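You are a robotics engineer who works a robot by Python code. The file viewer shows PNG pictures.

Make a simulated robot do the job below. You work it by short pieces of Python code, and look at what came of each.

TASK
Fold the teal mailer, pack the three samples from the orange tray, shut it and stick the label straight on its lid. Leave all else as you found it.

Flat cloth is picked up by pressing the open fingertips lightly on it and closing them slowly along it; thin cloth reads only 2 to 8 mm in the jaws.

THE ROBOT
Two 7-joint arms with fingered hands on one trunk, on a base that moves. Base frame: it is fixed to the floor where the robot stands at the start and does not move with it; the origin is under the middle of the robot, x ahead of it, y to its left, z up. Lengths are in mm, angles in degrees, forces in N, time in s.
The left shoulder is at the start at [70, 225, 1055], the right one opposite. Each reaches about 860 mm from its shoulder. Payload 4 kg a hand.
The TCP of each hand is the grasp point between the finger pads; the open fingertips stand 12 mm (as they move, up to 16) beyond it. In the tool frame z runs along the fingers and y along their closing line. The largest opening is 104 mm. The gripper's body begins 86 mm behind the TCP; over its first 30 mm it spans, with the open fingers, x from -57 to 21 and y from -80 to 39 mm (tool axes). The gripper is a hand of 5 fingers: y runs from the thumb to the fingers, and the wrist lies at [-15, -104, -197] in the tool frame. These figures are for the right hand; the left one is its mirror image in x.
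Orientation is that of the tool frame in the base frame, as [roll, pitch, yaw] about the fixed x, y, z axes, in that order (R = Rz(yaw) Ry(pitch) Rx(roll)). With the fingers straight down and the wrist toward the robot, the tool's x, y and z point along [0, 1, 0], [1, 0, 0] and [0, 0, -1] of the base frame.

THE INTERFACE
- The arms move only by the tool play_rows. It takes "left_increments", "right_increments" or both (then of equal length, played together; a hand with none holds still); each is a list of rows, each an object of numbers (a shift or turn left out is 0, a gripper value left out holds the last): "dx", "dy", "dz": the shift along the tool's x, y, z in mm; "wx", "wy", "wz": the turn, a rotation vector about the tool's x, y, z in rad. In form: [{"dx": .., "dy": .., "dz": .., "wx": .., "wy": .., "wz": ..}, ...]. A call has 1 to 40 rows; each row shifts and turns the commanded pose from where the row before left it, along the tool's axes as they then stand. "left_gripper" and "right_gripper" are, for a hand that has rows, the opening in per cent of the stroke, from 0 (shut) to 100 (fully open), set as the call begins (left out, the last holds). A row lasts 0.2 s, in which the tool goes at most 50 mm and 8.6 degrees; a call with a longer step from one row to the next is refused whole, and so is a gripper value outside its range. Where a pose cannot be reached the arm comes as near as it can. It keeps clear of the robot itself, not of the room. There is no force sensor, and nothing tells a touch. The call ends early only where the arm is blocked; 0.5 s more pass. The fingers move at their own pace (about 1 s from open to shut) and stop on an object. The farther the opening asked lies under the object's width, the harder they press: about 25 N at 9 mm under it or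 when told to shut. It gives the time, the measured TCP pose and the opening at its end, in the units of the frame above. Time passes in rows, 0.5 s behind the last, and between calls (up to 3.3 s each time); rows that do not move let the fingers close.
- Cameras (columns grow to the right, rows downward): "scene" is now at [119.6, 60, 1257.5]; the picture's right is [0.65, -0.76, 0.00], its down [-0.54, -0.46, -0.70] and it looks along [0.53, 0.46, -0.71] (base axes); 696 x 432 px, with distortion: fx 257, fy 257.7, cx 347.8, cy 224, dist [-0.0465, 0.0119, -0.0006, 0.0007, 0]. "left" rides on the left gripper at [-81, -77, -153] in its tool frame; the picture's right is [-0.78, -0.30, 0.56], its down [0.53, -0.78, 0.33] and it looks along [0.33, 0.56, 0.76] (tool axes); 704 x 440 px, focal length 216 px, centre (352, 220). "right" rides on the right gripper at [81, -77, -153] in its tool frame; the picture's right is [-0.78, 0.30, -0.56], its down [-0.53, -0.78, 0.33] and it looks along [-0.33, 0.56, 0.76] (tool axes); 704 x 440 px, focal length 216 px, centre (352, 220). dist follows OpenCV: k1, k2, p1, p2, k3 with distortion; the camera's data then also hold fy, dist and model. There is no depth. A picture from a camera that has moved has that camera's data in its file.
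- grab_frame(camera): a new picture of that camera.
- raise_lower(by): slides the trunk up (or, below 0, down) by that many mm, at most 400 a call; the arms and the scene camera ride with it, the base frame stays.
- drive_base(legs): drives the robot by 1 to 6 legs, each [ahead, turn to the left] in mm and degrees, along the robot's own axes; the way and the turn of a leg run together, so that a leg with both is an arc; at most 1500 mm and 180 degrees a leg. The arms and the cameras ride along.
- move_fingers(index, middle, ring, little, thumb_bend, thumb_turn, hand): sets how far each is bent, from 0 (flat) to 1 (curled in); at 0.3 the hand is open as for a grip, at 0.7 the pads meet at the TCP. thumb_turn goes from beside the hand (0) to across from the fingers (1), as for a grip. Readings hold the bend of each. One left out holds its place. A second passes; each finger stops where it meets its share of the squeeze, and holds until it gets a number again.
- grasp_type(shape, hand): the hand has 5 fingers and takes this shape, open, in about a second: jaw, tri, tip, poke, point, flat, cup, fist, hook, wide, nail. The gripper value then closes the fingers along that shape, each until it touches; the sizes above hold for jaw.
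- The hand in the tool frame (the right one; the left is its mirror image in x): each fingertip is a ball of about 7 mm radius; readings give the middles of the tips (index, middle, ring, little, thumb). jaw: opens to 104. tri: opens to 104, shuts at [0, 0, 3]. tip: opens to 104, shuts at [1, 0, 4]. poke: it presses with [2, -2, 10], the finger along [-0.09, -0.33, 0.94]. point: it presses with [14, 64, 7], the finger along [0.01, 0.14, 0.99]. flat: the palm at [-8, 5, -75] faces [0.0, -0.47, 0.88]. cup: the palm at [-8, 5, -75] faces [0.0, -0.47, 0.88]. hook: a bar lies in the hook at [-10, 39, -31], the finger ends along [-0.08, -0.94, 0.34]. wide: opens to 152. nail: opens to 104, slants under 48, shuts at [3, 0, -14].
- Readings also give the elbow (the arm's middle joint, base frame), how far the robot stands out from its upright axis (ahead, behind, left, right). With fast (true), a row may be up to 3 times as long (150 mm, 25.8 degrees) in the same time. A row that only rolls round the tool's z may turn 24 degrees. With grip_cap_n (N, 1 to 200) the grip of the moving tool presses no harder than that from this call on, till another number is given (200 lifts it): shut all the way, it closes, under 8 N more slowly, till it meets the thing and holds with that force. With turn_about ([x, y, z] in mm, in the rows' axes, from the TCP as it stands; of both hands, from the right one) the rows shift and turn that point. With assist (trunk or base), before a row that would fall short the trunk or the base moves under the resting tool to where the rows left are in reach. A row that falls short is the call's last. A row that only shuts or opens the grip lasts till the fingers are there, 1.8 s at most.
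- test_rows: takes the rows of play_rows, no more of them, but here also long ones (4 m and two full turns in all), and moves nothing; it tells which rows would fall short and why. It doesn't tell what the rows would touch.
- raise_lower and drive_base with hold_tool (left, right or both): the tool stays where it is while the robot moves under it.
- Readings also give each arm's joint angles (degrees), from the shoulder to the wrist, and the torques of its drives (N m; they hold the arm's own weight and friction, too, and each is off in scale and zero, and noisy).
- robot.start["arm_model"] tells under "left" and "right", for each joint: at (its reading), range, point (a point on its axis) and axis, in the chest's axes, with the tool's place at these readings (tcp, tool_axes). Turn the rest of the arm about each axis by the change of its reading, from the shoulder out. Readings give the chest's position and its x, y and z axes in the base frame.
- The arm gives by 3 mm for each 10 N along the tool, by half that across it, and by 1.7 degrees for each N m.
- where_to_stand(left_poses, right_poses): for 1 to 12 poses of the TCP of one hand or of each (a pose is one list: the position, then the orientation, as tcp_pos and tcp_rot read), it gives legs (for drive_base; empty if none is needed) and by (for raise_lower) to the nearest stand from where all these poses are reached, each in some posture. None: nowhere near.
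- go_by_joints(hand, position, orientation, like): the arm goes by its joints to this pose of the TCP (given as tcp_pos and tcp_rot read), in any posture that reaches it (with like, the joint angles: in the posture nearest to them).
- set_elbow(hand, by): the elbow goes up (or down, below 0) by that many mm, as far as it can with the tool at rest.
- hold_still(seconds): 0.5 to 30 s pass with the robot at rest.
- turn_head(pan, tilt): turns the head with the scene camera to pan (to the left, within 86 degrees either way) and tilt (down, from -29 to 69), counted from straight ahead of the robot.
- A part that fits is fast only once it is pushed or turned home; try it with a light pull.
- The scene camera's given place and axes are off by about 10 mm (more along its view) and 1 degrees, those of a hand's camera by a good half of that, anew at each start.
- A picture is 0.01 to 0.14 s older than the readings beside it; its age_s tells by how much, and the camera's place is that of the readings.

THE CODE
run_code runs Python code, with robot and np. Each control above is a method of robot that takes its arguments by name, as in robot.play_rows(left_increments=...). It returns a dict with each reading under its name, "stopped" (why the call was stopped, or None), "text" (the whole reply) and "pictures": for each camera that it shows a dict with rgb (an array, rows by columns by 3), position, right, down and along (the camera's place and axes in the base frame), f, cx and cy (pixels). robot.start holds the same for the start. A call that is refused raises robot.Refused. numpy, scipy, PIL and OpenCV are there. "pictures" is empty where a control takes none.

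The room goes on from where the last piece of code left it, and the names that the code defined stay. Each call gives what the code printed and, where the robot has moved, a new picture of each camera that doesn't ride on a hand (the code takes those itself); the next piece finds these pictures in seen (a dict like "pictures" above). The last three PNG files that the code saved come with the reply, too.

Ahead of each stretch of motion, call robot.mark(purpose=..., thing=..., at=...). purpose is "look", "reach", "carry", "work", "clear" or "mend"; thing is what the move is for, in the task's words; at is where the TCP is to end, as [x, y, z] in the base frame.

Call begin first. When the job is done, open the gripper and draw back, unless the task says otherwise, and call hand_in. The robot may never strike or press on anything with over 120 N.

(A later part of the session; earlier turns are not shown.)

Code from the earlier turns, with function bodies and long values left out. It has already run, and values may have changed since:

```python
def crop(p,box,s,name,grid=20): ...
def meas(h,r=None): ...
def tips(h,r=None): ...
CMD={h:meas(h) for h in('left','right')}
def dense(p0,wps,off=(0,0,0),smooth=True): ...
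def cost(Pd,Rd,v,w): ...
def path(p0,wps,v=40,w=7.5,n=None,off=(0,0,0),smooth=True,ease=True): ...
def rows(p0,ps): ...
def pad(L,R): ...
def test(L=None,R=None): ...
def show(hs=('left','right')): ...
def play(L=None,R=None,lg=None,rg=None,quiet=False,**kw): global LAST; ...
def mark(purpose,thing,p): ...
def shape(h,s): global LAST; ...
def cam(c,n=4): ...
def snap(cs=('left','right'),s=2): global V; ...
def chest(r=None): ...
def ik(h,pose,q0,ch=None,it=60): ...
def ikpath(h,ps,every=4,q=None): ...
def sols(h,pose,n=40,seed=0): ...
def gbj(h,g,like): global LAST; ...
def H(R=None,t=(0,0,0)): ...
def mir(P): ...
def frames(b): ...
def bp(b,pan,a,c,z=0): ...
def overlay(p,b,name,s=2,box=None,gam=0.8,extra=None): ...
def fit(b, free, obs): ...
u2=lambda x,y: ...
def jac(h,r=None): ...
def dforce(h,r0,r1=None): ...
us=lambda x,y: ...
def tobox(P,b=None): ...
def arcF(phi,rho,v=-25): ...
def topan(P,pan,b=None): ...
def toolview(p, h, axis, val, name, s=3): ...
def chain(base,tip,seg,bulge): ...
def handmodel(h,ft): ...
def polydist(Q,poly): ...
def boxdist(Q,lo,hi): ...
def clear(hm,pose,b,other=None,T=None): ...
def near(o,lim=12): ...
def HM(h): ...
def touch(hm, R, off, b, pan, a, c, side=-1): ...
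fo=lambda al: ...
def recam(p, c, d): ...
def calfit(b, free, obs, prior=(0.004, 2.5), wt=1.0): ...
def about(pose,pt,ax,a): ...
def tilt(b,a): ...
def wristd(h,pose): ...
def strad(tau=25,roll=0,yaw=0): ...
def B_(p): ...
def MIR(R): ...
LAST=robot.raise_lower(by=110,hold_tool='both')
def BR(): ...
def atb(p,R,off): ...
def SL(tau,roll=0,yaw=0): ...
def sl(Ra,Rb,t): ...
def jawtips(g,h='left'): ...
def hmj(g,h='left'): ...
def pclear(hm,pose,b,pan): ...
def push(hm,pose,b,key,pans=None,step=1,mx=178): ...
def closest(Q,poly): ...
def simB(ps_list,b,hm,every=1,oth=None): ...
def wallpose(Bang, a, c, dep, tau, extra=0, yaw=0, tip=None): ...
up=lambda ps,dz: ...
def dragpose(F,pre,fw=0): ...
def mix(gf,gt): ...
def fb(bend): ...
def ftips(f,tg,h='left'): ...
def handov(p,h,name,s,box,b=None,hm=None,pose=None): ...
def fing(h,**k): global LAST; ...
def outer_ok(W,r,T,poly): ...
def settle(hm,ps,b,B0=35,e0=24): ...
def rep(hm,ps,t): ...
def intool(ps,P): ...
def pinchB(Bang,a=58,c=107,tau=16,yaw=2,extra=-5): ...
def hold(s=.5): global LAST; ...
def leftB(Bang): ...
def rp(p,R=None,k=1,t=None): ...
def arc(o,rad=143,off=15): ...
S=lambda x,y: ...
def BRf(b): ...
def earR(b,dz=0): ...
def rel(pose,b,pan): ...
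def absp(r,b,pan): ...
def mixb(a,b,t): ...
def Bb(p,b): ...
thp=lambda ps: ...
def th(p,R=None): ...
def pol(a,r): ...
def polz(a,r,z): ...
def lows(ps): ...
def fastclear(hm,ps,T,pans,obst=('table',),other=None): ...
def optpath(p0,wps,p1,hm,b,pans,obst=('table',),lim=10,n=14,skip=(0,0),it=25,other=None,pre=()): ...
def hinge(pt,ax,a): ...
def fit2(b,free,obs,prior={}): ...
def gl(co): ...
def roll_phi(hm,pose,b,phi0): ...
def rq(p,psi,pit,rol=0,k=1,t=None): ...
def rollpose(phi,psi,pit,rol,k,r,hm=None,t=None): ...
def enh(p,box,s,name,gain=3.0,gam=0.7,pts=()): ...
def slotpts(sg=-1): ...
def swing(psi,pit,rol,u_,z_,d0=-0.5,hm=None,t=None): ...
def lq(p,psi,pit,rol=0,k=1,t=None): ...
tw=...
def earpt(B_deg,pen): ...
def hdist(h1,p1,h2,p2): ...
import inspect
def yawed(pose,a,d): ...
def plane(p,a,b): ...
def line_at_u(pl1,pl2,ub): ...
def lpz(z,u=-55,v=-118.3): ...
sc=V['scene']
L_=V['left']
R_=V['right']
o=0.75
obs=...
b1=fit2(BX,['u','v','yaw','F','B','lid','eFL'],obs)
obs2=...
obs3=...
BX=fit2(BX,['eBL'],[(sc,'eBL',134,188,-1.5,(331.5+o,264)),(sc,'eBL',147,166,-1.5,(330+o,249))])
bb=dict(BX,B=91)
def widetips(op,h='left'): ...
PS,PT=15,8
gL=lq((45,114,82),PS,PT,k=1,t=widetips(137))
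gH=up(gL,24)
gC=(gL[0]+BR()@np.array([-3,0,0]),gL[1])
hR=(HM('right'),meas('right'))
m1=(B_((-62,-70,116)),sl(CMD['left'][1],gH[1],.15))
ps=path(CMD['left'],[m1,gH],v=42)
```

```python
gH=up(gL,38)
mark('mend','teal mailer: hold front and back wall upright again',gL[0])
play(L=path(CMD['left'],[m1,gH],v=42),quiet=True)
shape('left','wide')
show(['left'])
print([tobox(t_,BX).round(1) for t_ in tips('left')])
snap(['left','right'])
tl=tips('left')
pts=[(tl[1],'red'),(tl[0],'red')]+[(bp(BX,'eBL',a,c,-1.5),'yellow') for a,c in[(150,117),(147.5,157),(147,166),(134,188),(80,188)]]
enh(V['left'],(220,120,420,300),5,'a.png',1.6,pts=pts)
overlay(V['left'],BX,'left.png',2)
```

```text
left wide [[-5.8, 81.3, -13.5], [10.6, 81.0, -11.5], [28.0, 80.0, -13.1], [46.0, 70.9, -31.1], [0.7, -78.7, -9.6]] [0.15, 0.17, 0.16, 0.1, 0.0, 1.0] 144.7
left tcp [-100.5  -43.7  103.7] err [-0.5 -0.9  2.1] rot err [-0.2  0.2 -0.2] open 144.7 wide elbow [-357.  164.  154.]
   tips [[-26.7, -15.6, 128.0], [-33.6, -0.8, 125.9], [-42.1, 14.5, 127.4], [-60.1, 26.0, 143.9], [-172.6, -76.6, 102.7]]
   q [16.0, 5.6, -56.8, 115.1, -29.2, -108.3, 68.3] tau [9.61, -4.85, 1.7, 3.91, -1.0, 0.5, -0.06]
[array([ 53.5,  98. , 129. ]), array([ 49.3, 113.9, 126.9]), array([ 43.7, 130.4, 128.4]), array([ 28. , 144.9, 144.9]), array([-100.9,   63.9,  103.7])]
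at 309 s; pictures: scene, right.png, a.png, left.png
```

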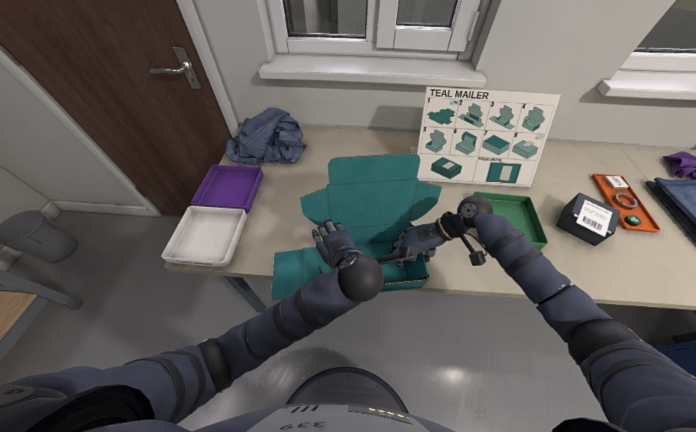

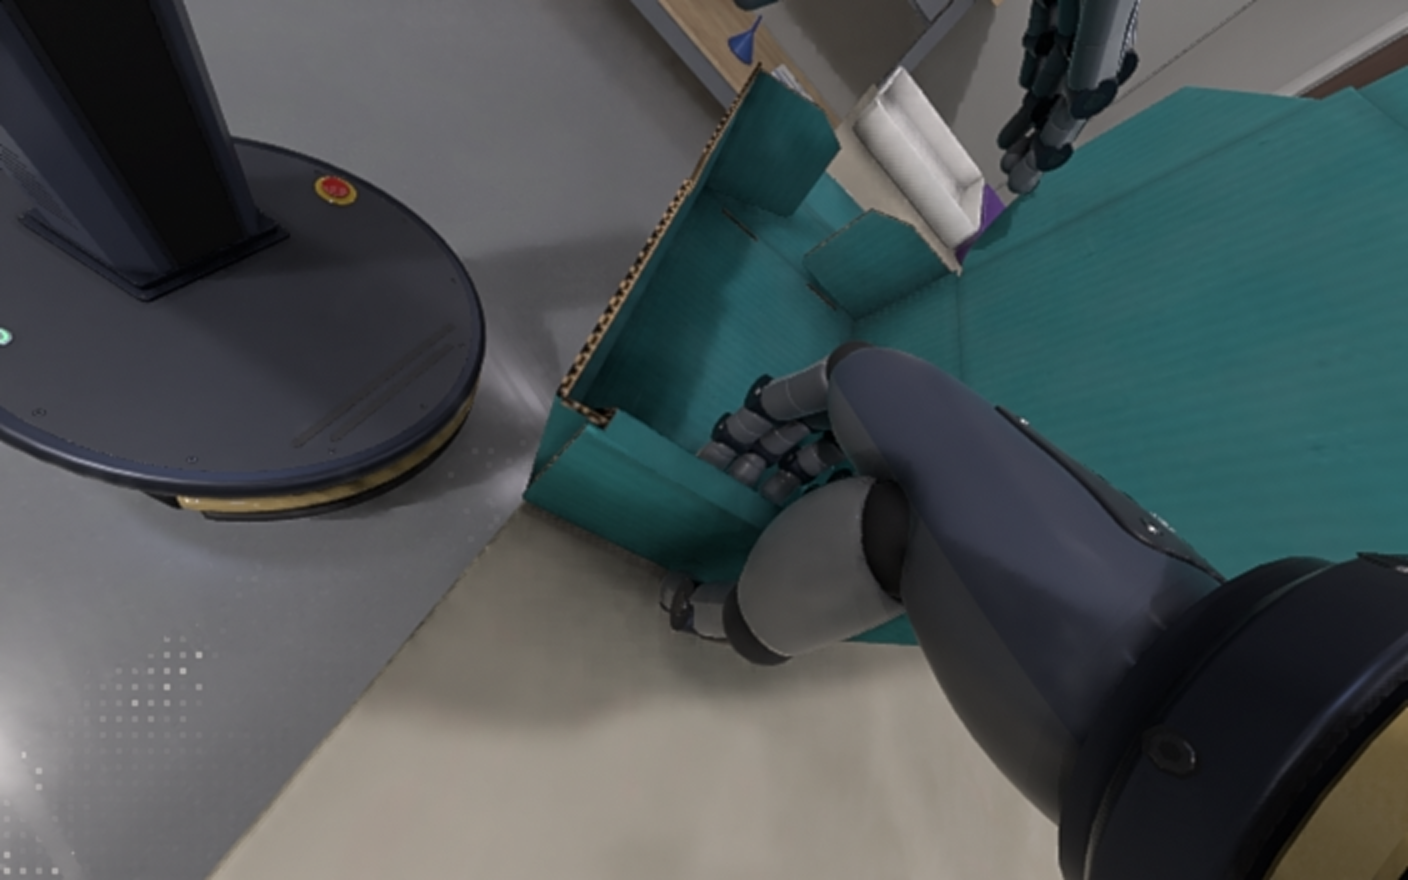

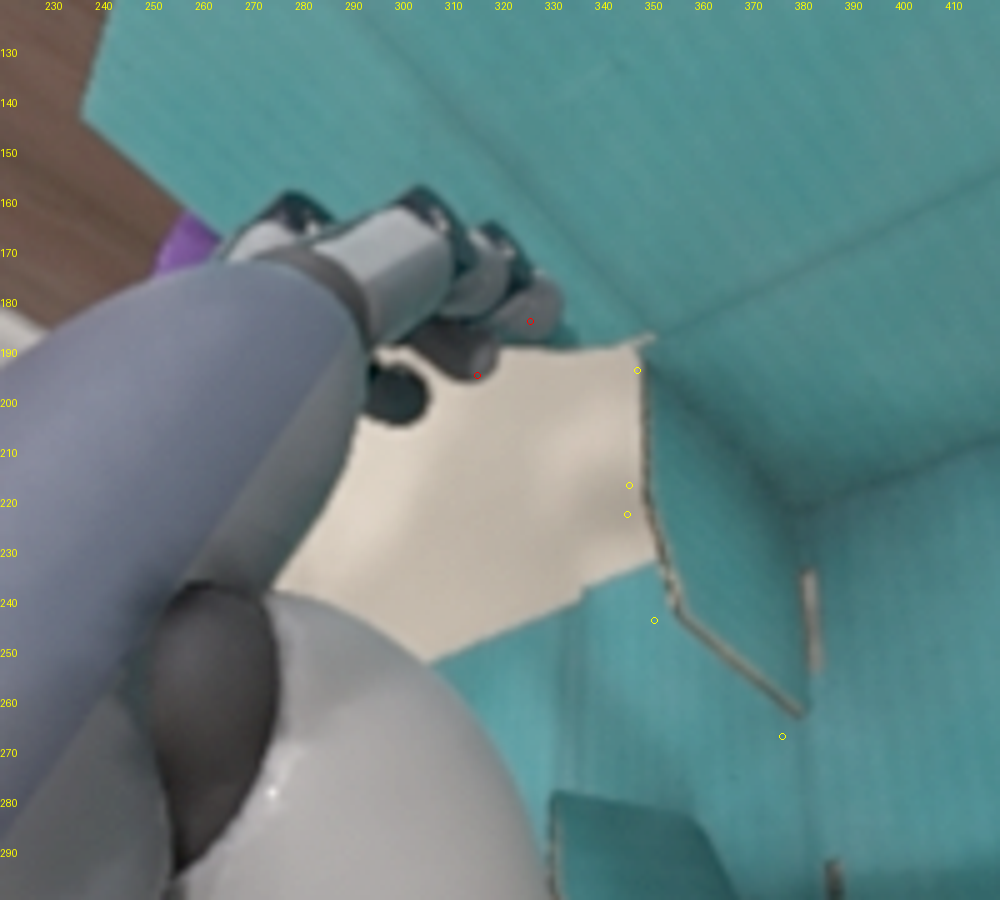

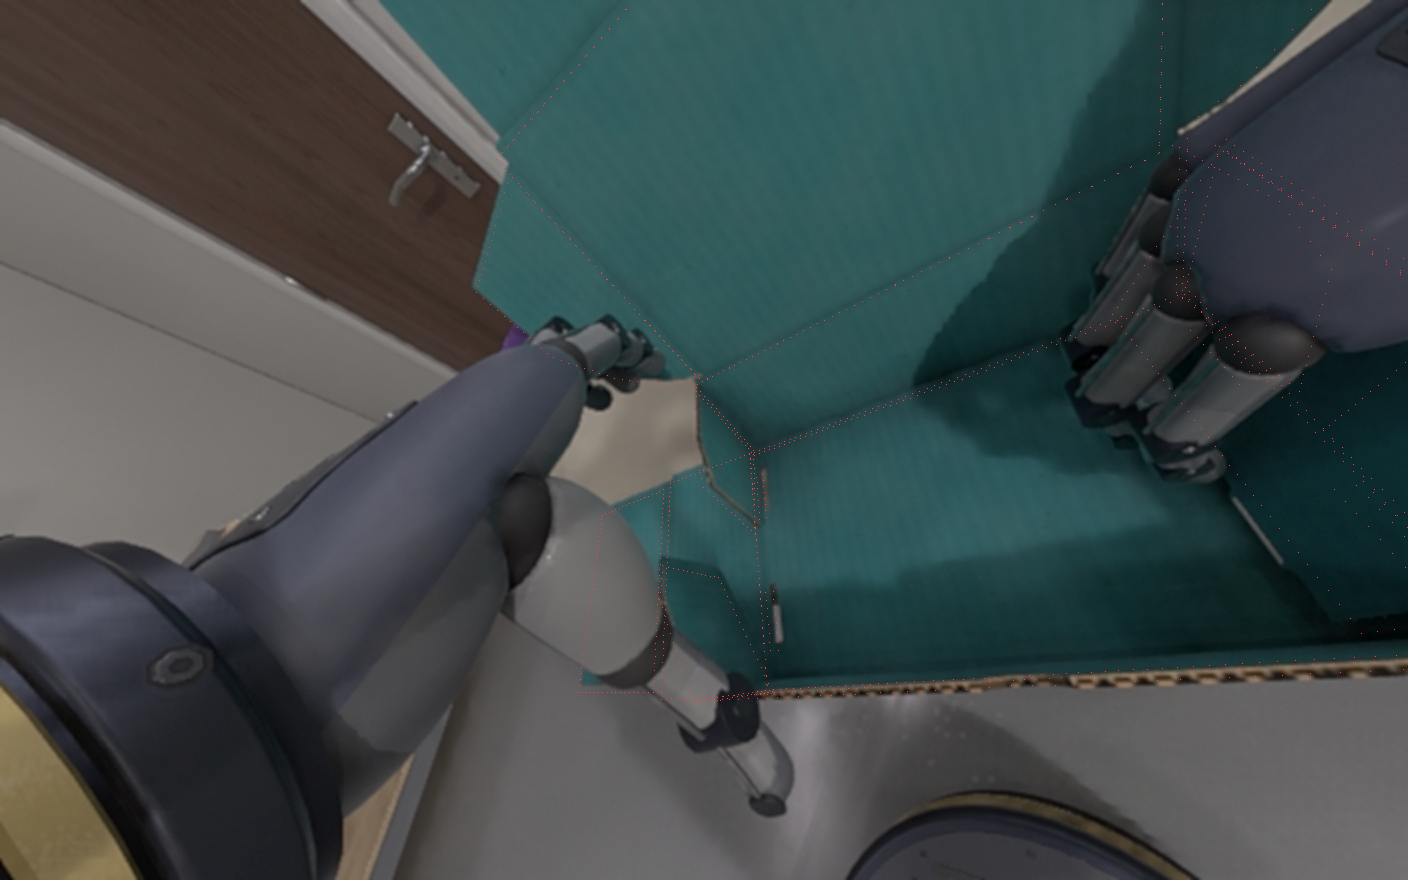

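```python
BX['eBL']=96
rL0=LAST
gL=lq((45,112,80),PS,PT,k=1,t=widetips(135))
mark('reach','teal mailer: back-left ear and front wall',gL[0])
play(L=path(CMD['left'],[gL],v=14),lg=90)
print([tobox(t_,BX).round(1) for t_ in tips('left')]);dforce('left',rL0)
snap(['left','right'])
enh(V['left'],(220,120,420,300),5,'a.png',1.6)
overlay(V['left'],BX,'left.png',2)
```

```text
t 310.2 rows 4 chest z 1255.7
left tcp [-99.3 -44.6  63.8] err [-0.4 -0.2  1.3] rot err [-0.3  0.3 -0.2] open 138.3 wide elbow [-373.  171.  150.]
   tips [[-30.9, -18.5, 81.2], [-37.6, -3.6, 80.5], [-45.9, 11.2, 81.8], [-59.7, 21.9, 101.5], [-168.4, -75.8, 62.1]]
   q [13.5, 6.6, -57.2, 110.0, -29.9, -102.0, 72.1] tau [8.6, -4.28, 1.38, 3.93, -1.02, 0.51, 0.0]
right tcp [ -52.2 -227.7   19.7] err [ 0.   0.5 -0.3] rot err [ 0.  -0.1  0.2] open 43.6 jaw elbow [-295. -473.  232.]
   tips [[-62.2, -199.3, 16.2], [-46.1, -197.4, 17.2], [-30.0, -193.9, 19.8], [-15.0, -191.0, 32.1], [-48.5, -256.6, 16.4]]
   q [29.2, 34.0, -40.0, 85.4, 78.4, -76.9, -72.0] tau [11.37, 4.58, 5.01, 4.13, 0.5, 0.21, 0.06]
[array([48.8, 95.9, 82.2]), array([ 44.9, 111.9,  81.5]), array([ 39.3, 127.9,  82.8]), array([ 27.7, 140.9, 102.5]), array([-96.6,  64. ,  63.1])]
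left dF on hand [ 0.2 -0.2  0.9] dtau [-1.01  0.57 -0.32  0.02 -0.02  0.01  0.06]
at 310 s; pictures: scene, right.png, a.png, left.png
```

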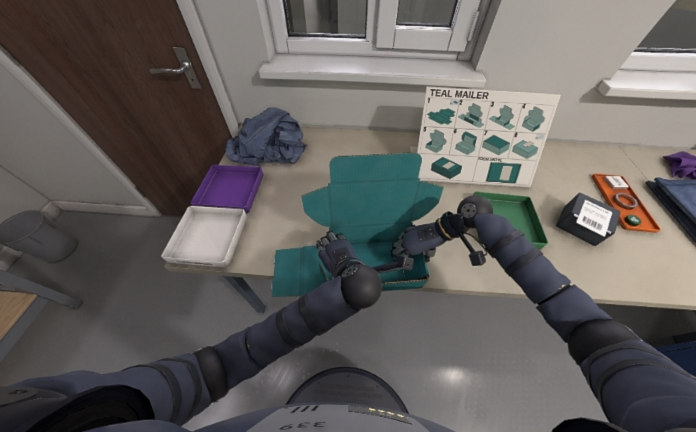

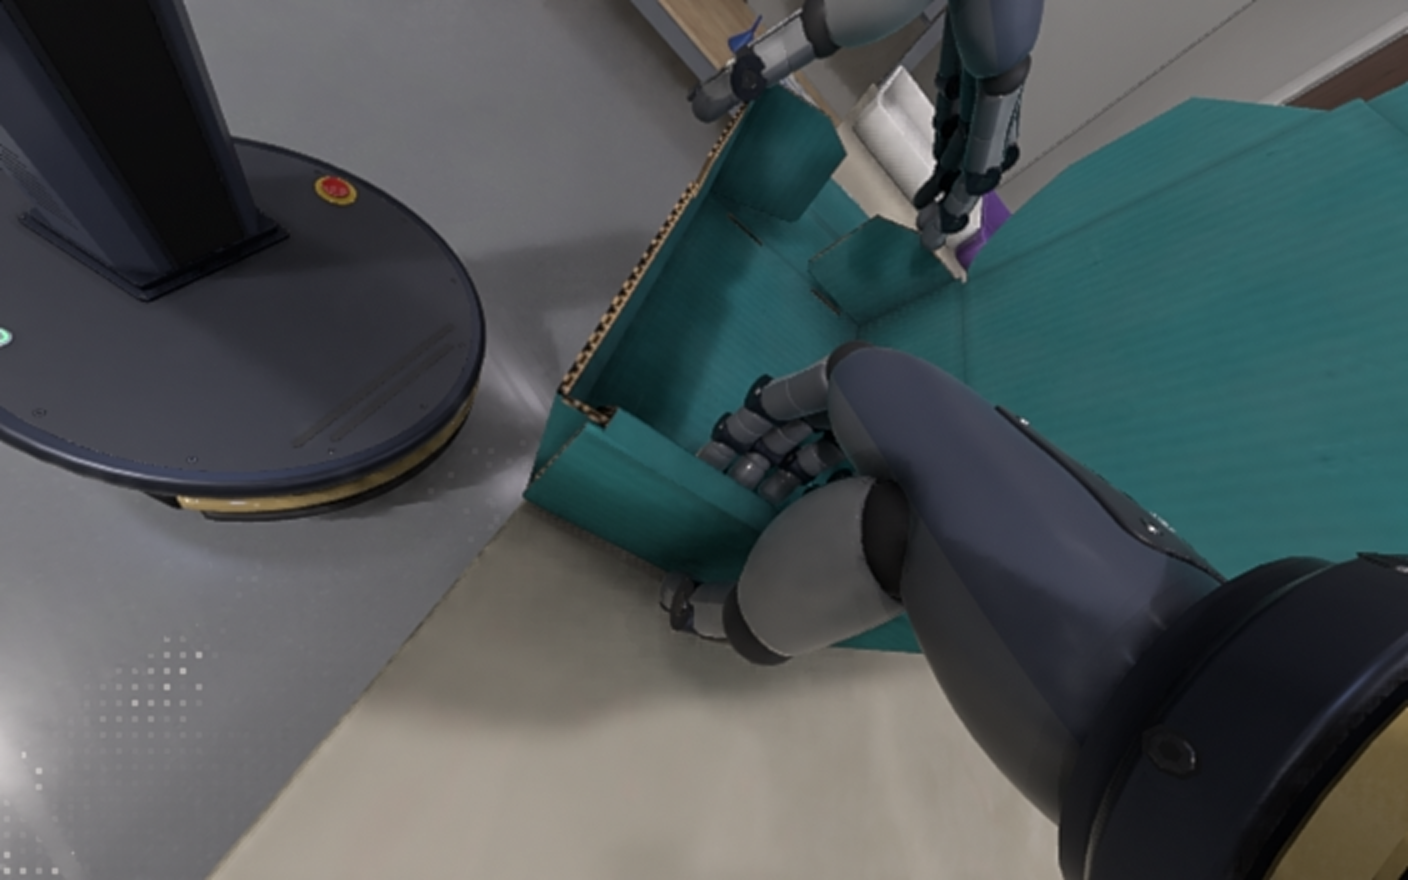

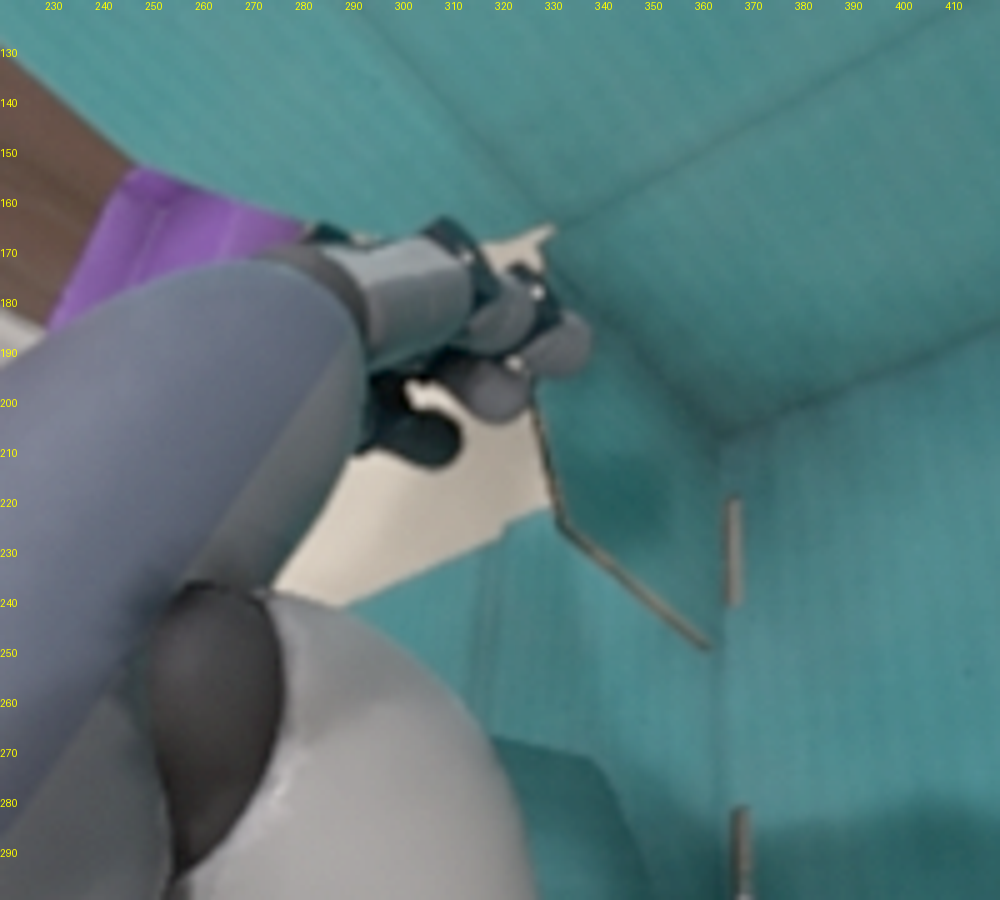

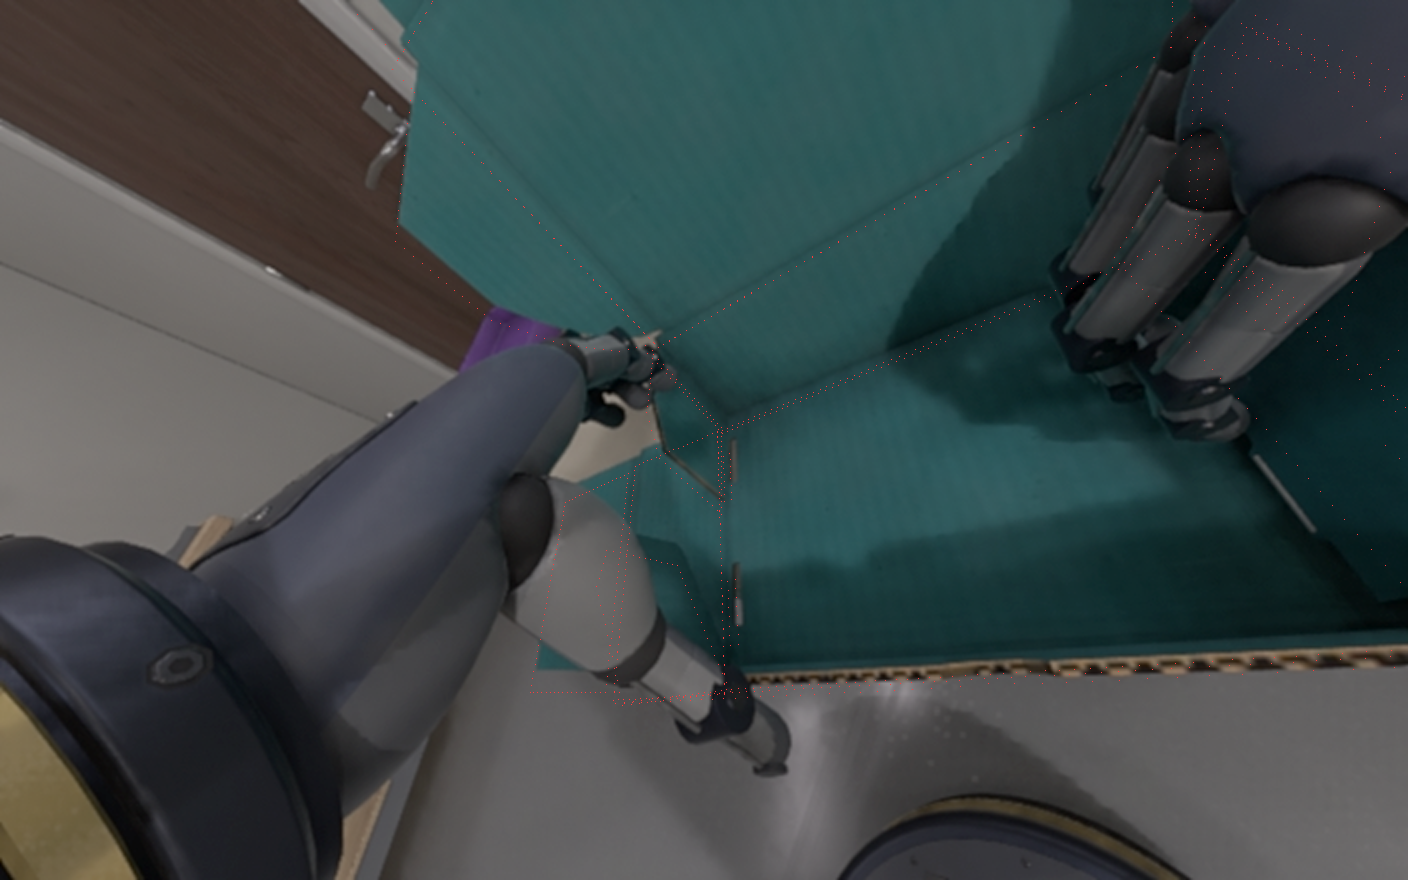

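```python
gC=(gL[0]+BR()@np.array([-2,2.5,0]),gL[1])
mark('work','teal mailer: front and back wall upright',gC[0])
play(L=path(CMD['left'],[gC],n=2)+[gC],lg=73)
print([tobox(t_,BX).round(1) for t_ in tips('left')]);dforce('left',rL0)
snap(['left','right'])
overlay(V['scene'],BX,'scene.png',4,(210,80,480,320))
overlay(V['left'],BX,'left.png',2)
```

```text
t 311.3 rows 3 chest z 1255.6
left tcp [-101.9  -41.7   63.8] err [-0.6  0.6  1.3] rot err [-0.  -0.1 -0.1] open 102.2 wide elbow [-374.  173.  150.]
   tips [[-61.5, -28.8, 63.3], [-57.8, -9.0, 68.9], [-60.9, 7.3, 73.8], [-71.0, 20.9, 91.8], [-135.1, -58.1, 54.0]]
   q [13.2, 7.0, -57.5, 110.5, -30.4, -102.0, 72.3] tau [8.19, -4.27, 1.79, 3.97, -0.92, 0.55, -0.04]
right tcp [ -52.5 -227.8   19.7] err [-0.2  0.4 -0.3] rot err [ 0.1 -0.1  0.2] open 43.2 jaw elbow [-295. -473.  232.]
   tips [[-62.7, -198.5, 16.0], [-45.7, -197.8, 15.8], [-30.2, -194.1, 19.9], [-15.2, -191.2, 32.1], [-48.2, -257.7, 16.4]]
   q [29.2, 34.0, -40.0, 85.4, 78.4, -76.9, -72.0] tau [11.45, 4.78, 5.27, 4.31, 0.6, 0.25, 0.03]
[array([17. , 91.3, 64.3]), array([ 24.1, 110. ,  69.9]), array([ 23.9, 126.7,  74.8]), array([ 16.3, 141.9,  92.8]), array([-60.7,  75.4,  55. ])]
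left dF on hand [ 0.1 -0.   1.4] dtau [-1.42  0.58  0.09  0.06  0.08  0.05  0.02]
at 312 s; pictures: scene, right.png, scene.png, left.png
```

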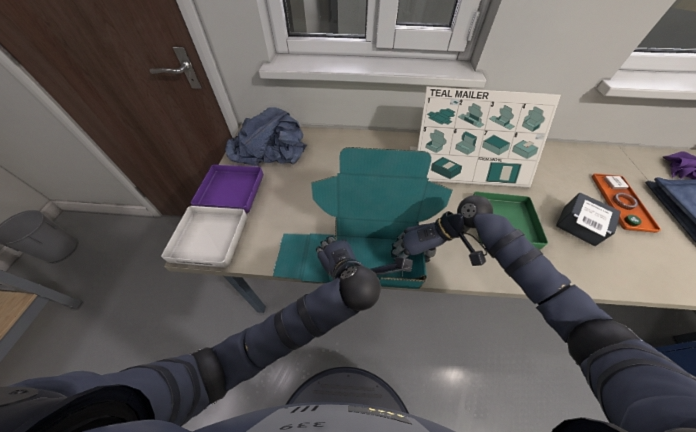

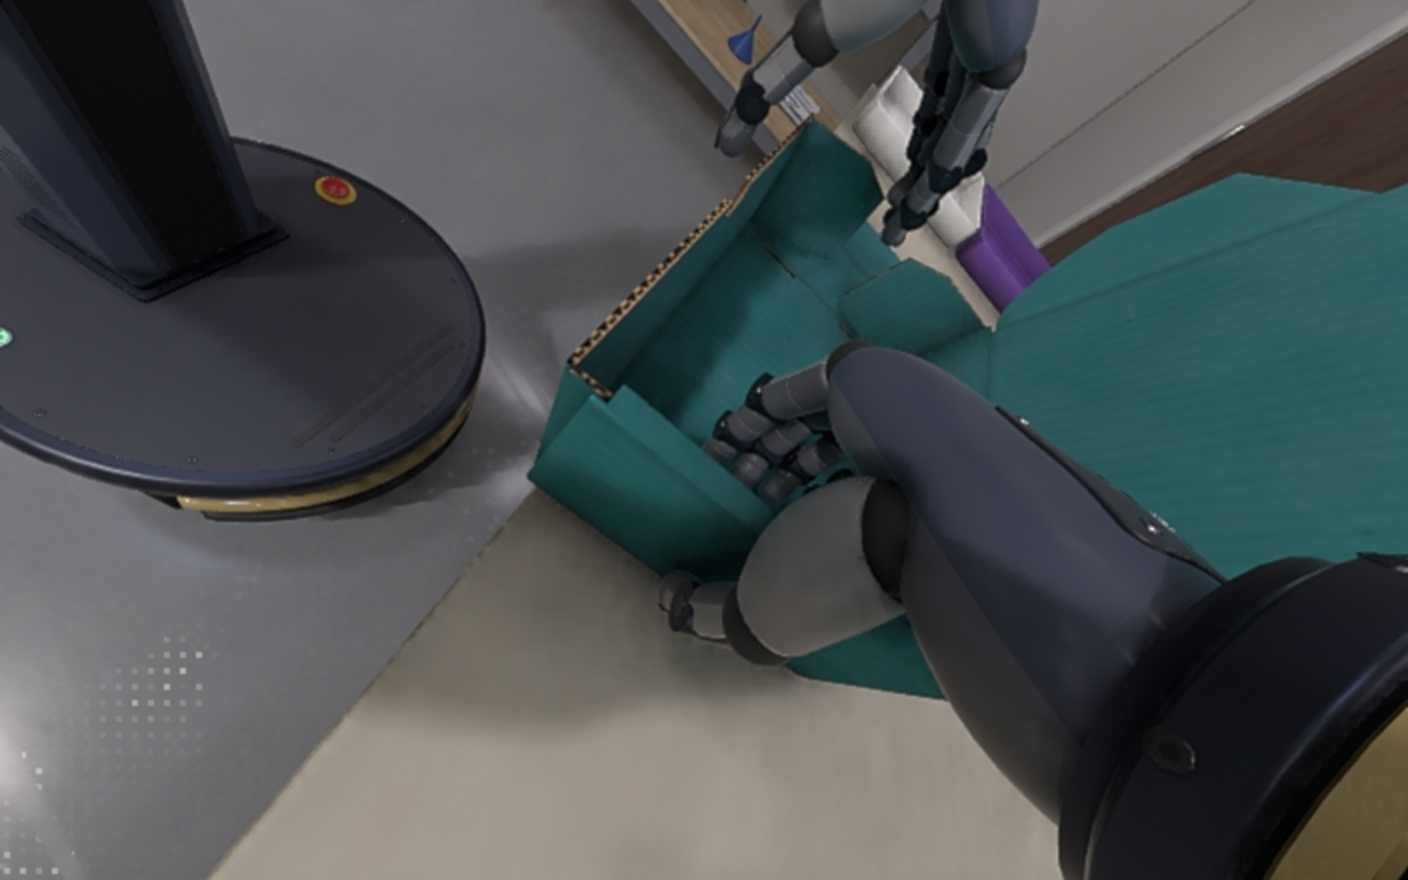

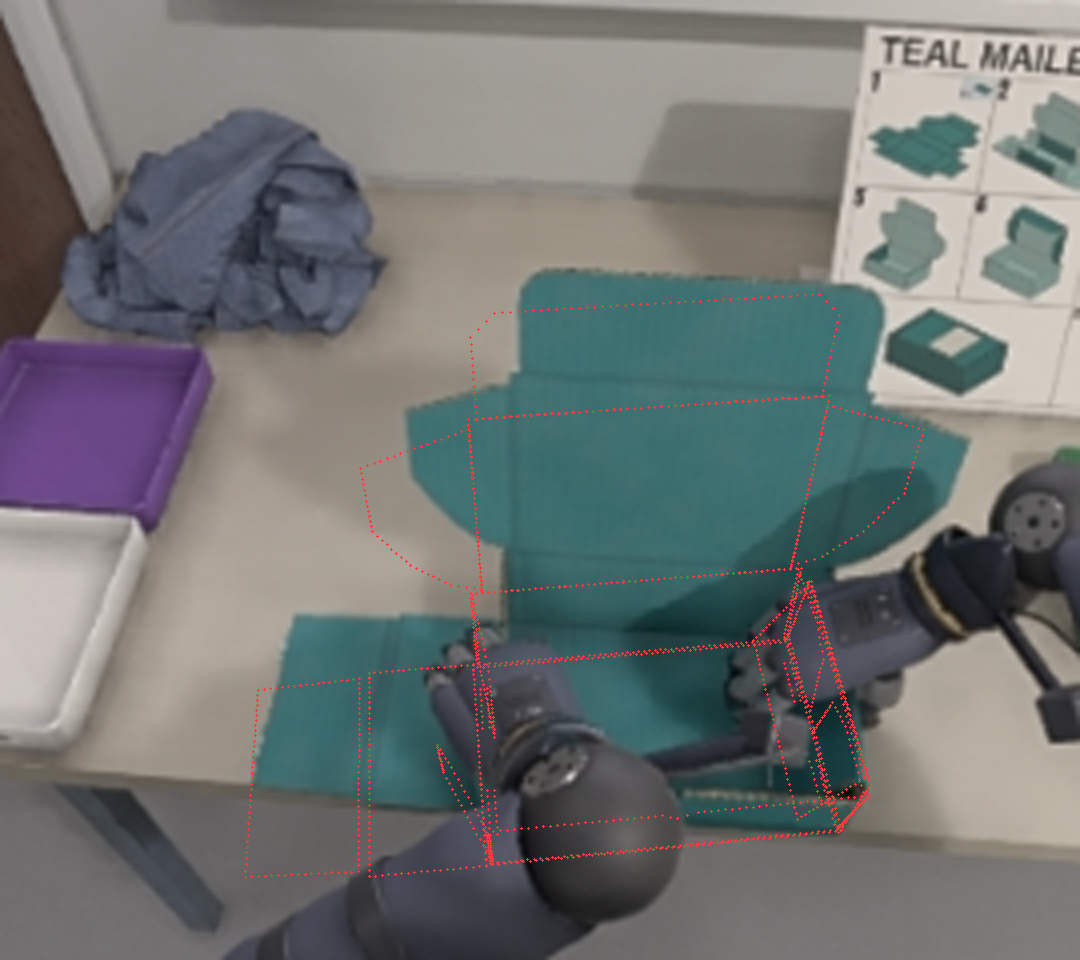

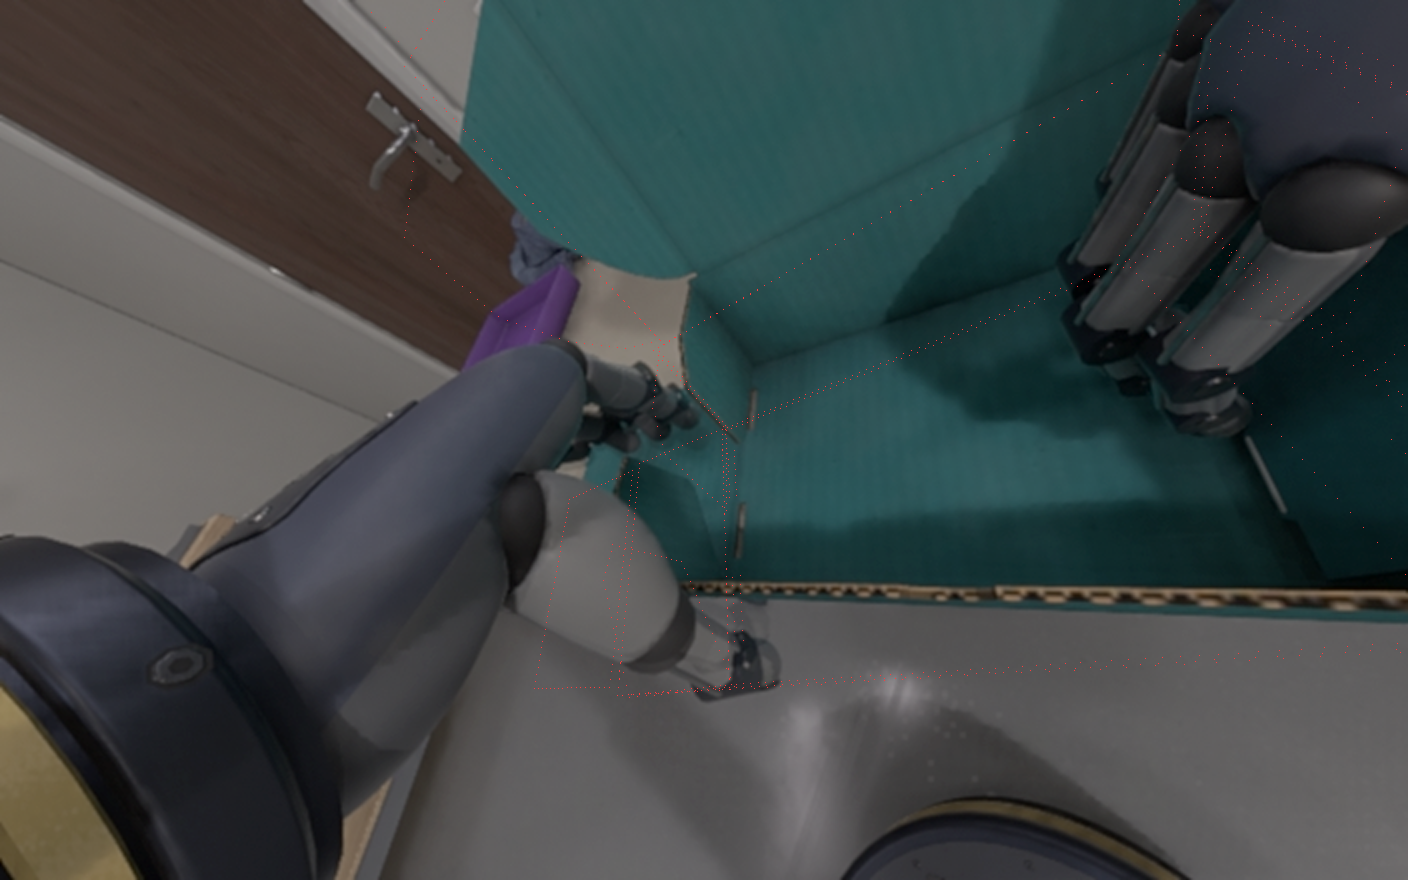

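```python
snap(['left','right'])
crop(V['scene'],(260,135,460,305),6,'c.png')
print({k:v for k,v in clear(HM('right'),meas('right'),BX).items() if v[0]<15})
```

```text
{'base': (9.8, 'middleT'), 'eFR': (10.4, 'thumbT'), 'oR': (7.2, 'thumbT'), 'sR': (11.7, 'thumb1'), 'iR': (1.4, 'middleT'), 'table': (12.3, 'middleT')}
at 312 s; pictures: left.png, right.png, c.png
```

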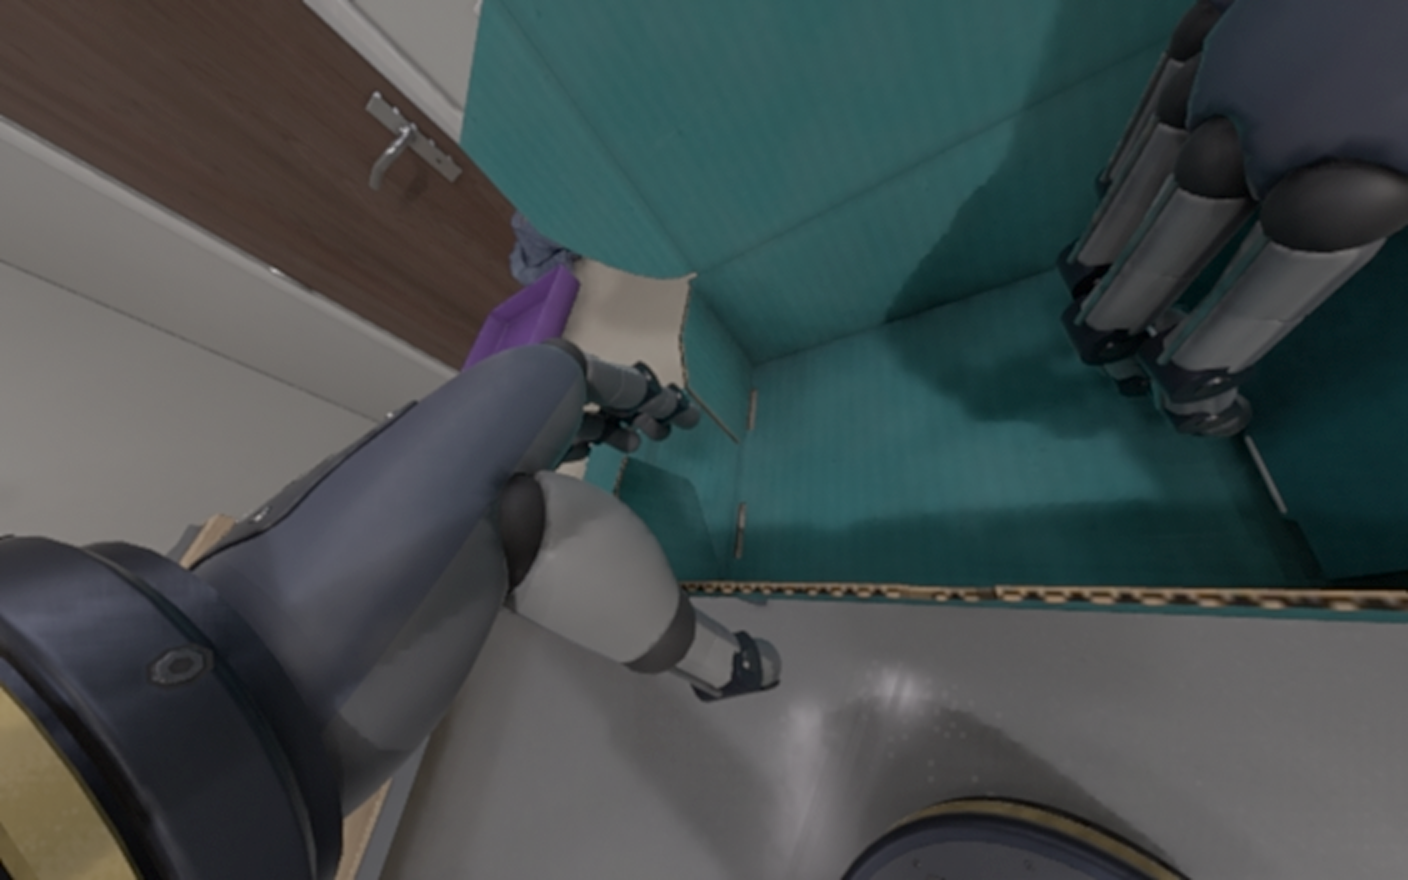

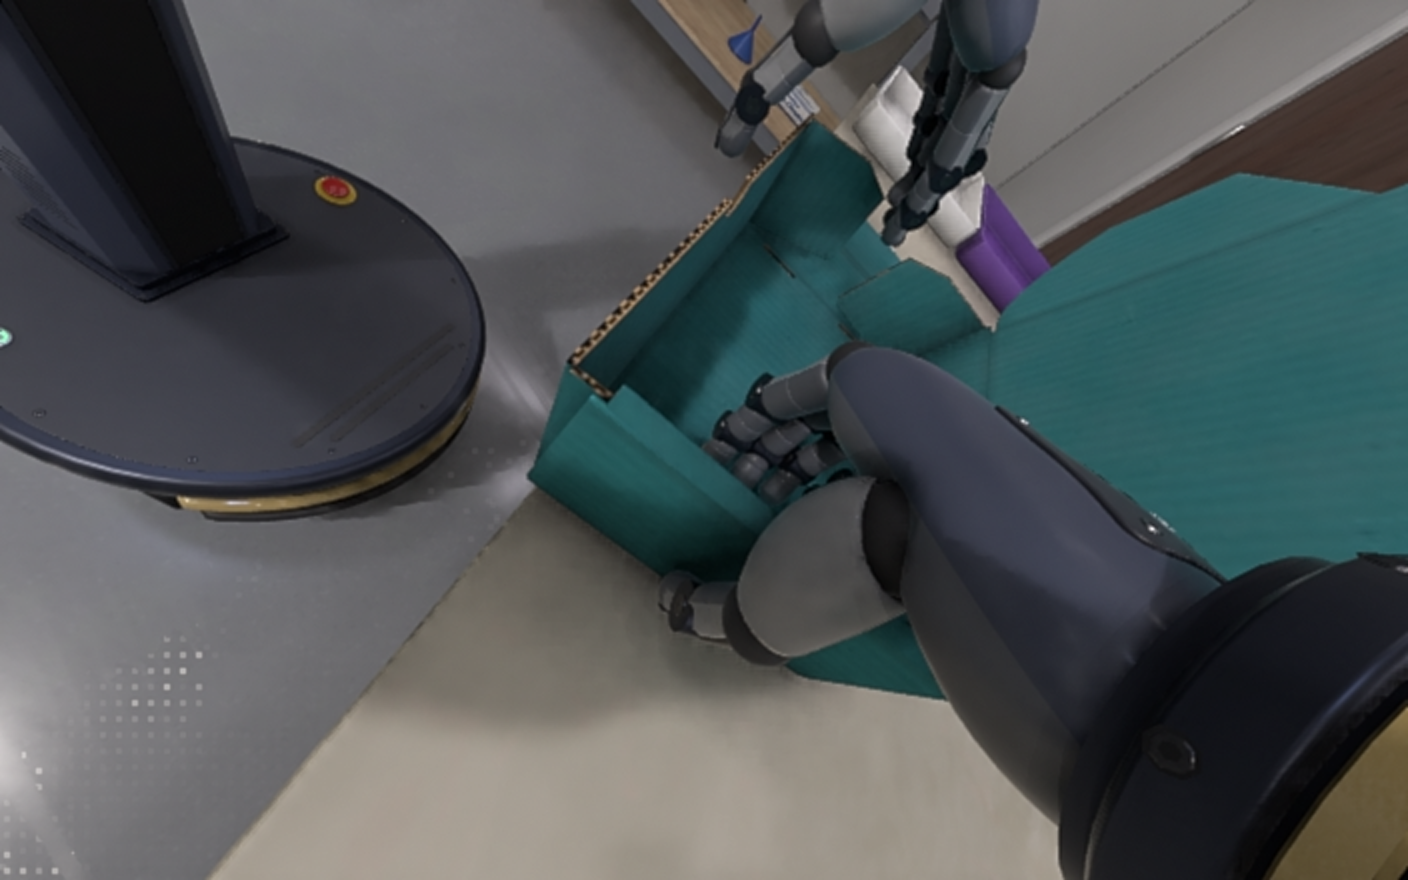

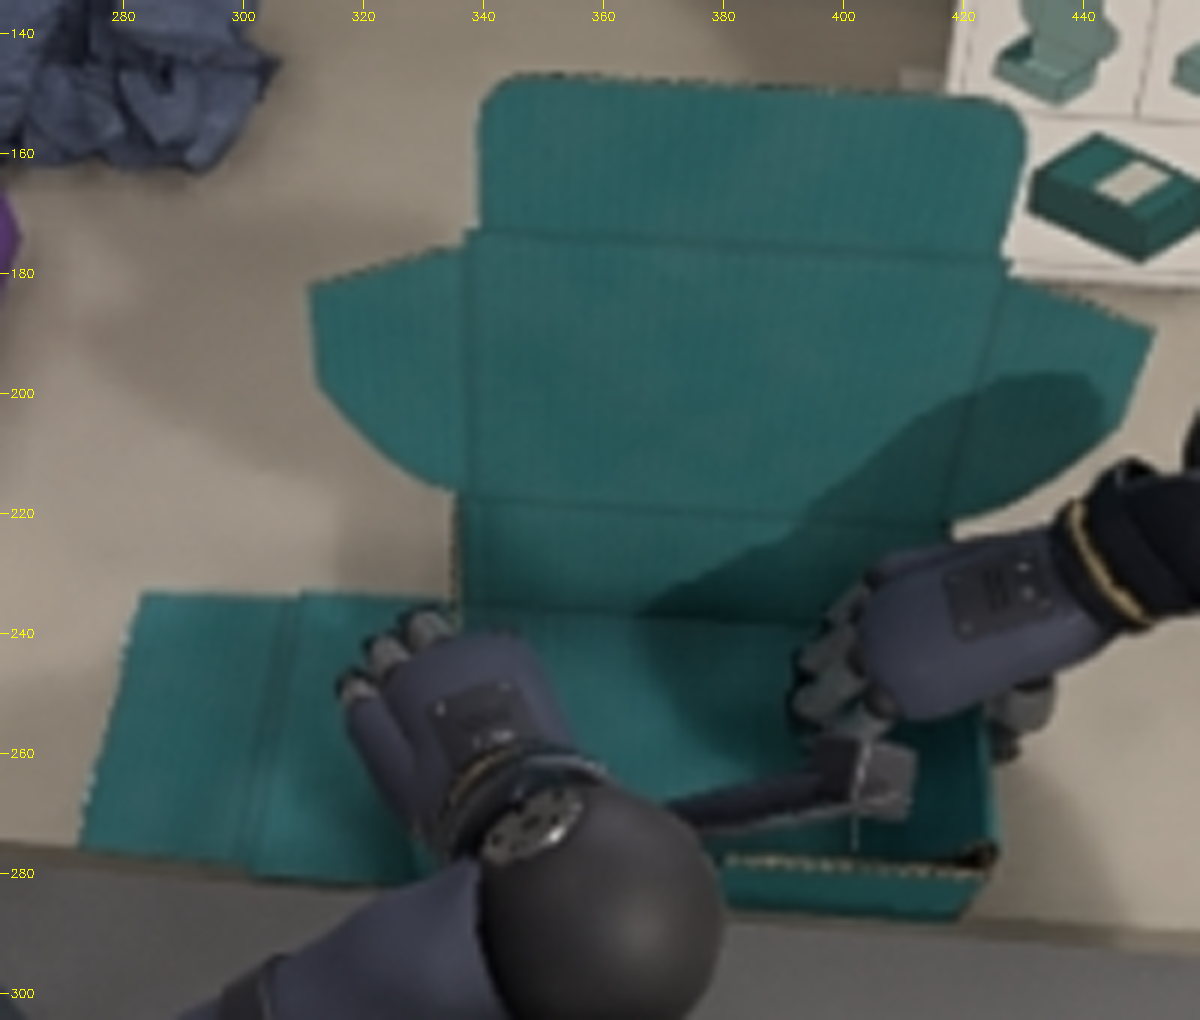

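```python
sc=V['scene'];L_=V['left'];R_=V['right']
obs=[(sc,'iL',70,278,0,(283+o,233.5)),(sc,'iL',-70,278,0,(272.5+o,276)),(sc,'oL',77,197,0,(309.5+o,233)),(sc,'oL',-77,197,0,(301+o,280.5)),
(sc,'lid',302,109,0,(337+o,173)),(sc,'lid',302,-109,0,(428+o,177.5)),(sc,'dL',271,176,0,(311+o,182)),(sc,'dR',271,-176,0,(452+o,189)),(sc,'B',153,117,0,(335+o,216.5)),(sc,'base',-78,-121,-2,(419.5+o,287.5)),(sc,'F',-152,-117,-1.5,(423+o,280))]
BX=fit2(BX,['u','v','yaw','F','B','lid'],obs)
obs2=[(R_,'F',-152,-117,-1.5,u2(572,362)),(R_,'oR',-77,-197,-3,u2(592,396)),(R_,'oR',-77,-120,-3,u2(528,476)),(R_,'sR',-73,-204,-3,u2(624,386)),(R_,'F',-152,117,-1.5,u2(814,120))]
b2=fit2(BX,['u','v','yaw','F','oR','sR'],obs2)
b3=fit2(BX,['eBL','u','v'],[(L_,'eBL',150,117,-1.5,np.array(u2(688,284))+(0,4)),(L_,'eBL',147,166,-1.5,np.array(u2(681,346))+(0,4)),(L_,'eBL',134,188,-1.5,np.array(u2(686,386))+(0,4)),(L_,'eBL',80,188,-1.5,np.array(u2(738,442))+(0,4))])
overlay(V['left'],BX,'left.png',2)
print([tobox(t_,BX).round(1) for t_ in tips('left')]);print([tobox(t_,BX).round(1) for t_ in tips('right')],tobox(meas('right')[0],BX))
print({k:v for k,v in clear(HM('right'),meas('right'),BX).items() if v[0]<15})
```

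```text
{'u': -41.3, 'v': -129.0, 'yaw': 0.9, 'F': 81.7, 'B': 78.9, 'lid': 2.6} res [0.1 0.4 0.1 0.5 0.5 0.8 0.3 1.1 0.2 1.3 1.3]
{'u': -41.9, 'v': -128.3, 'yaw': -0.1, 'F': 82.4, 'oR': 89.1, 'sR': 31.6} res [0.5 0.5 1.1 0.1 0. ]
{'eBL': 97.1, 'u': -45.7, 'v': -126.6} res [1.9 3.2 0.8 2.1]
[array([-18.6, 100.5,  64.3]), array([-14.6, 120.2,  69.9]), array([-17.5, 136.6,  74.8]), array([-27.4, 150.4,  92.8]), array([-92.7,  72.3,  55. ])]
[array([-22.5, -69.1,  17. ]), array([ -5.4, -68.7,  16.8]), array([ 10. , -65.2,  20.9]), array([ 25.1, -62.6,  33.1]), array([  -8.9, -128.6,   17.4])] [-12.74723489 -98.63409296  20.7       ]
{'base': (9.8, 'middleT'), 'eFR': (2.6, 'thumbT'), 'eBR': (11.2, 'thumbT'), 'oR': (-0.6, 'thumbT'), 'sR': (5.0, 'thumb1'), 'iR': (5.8, 'thumb1'), 'table': (12.3, 'middleT')}
at 312 s; pictures: left.png
```

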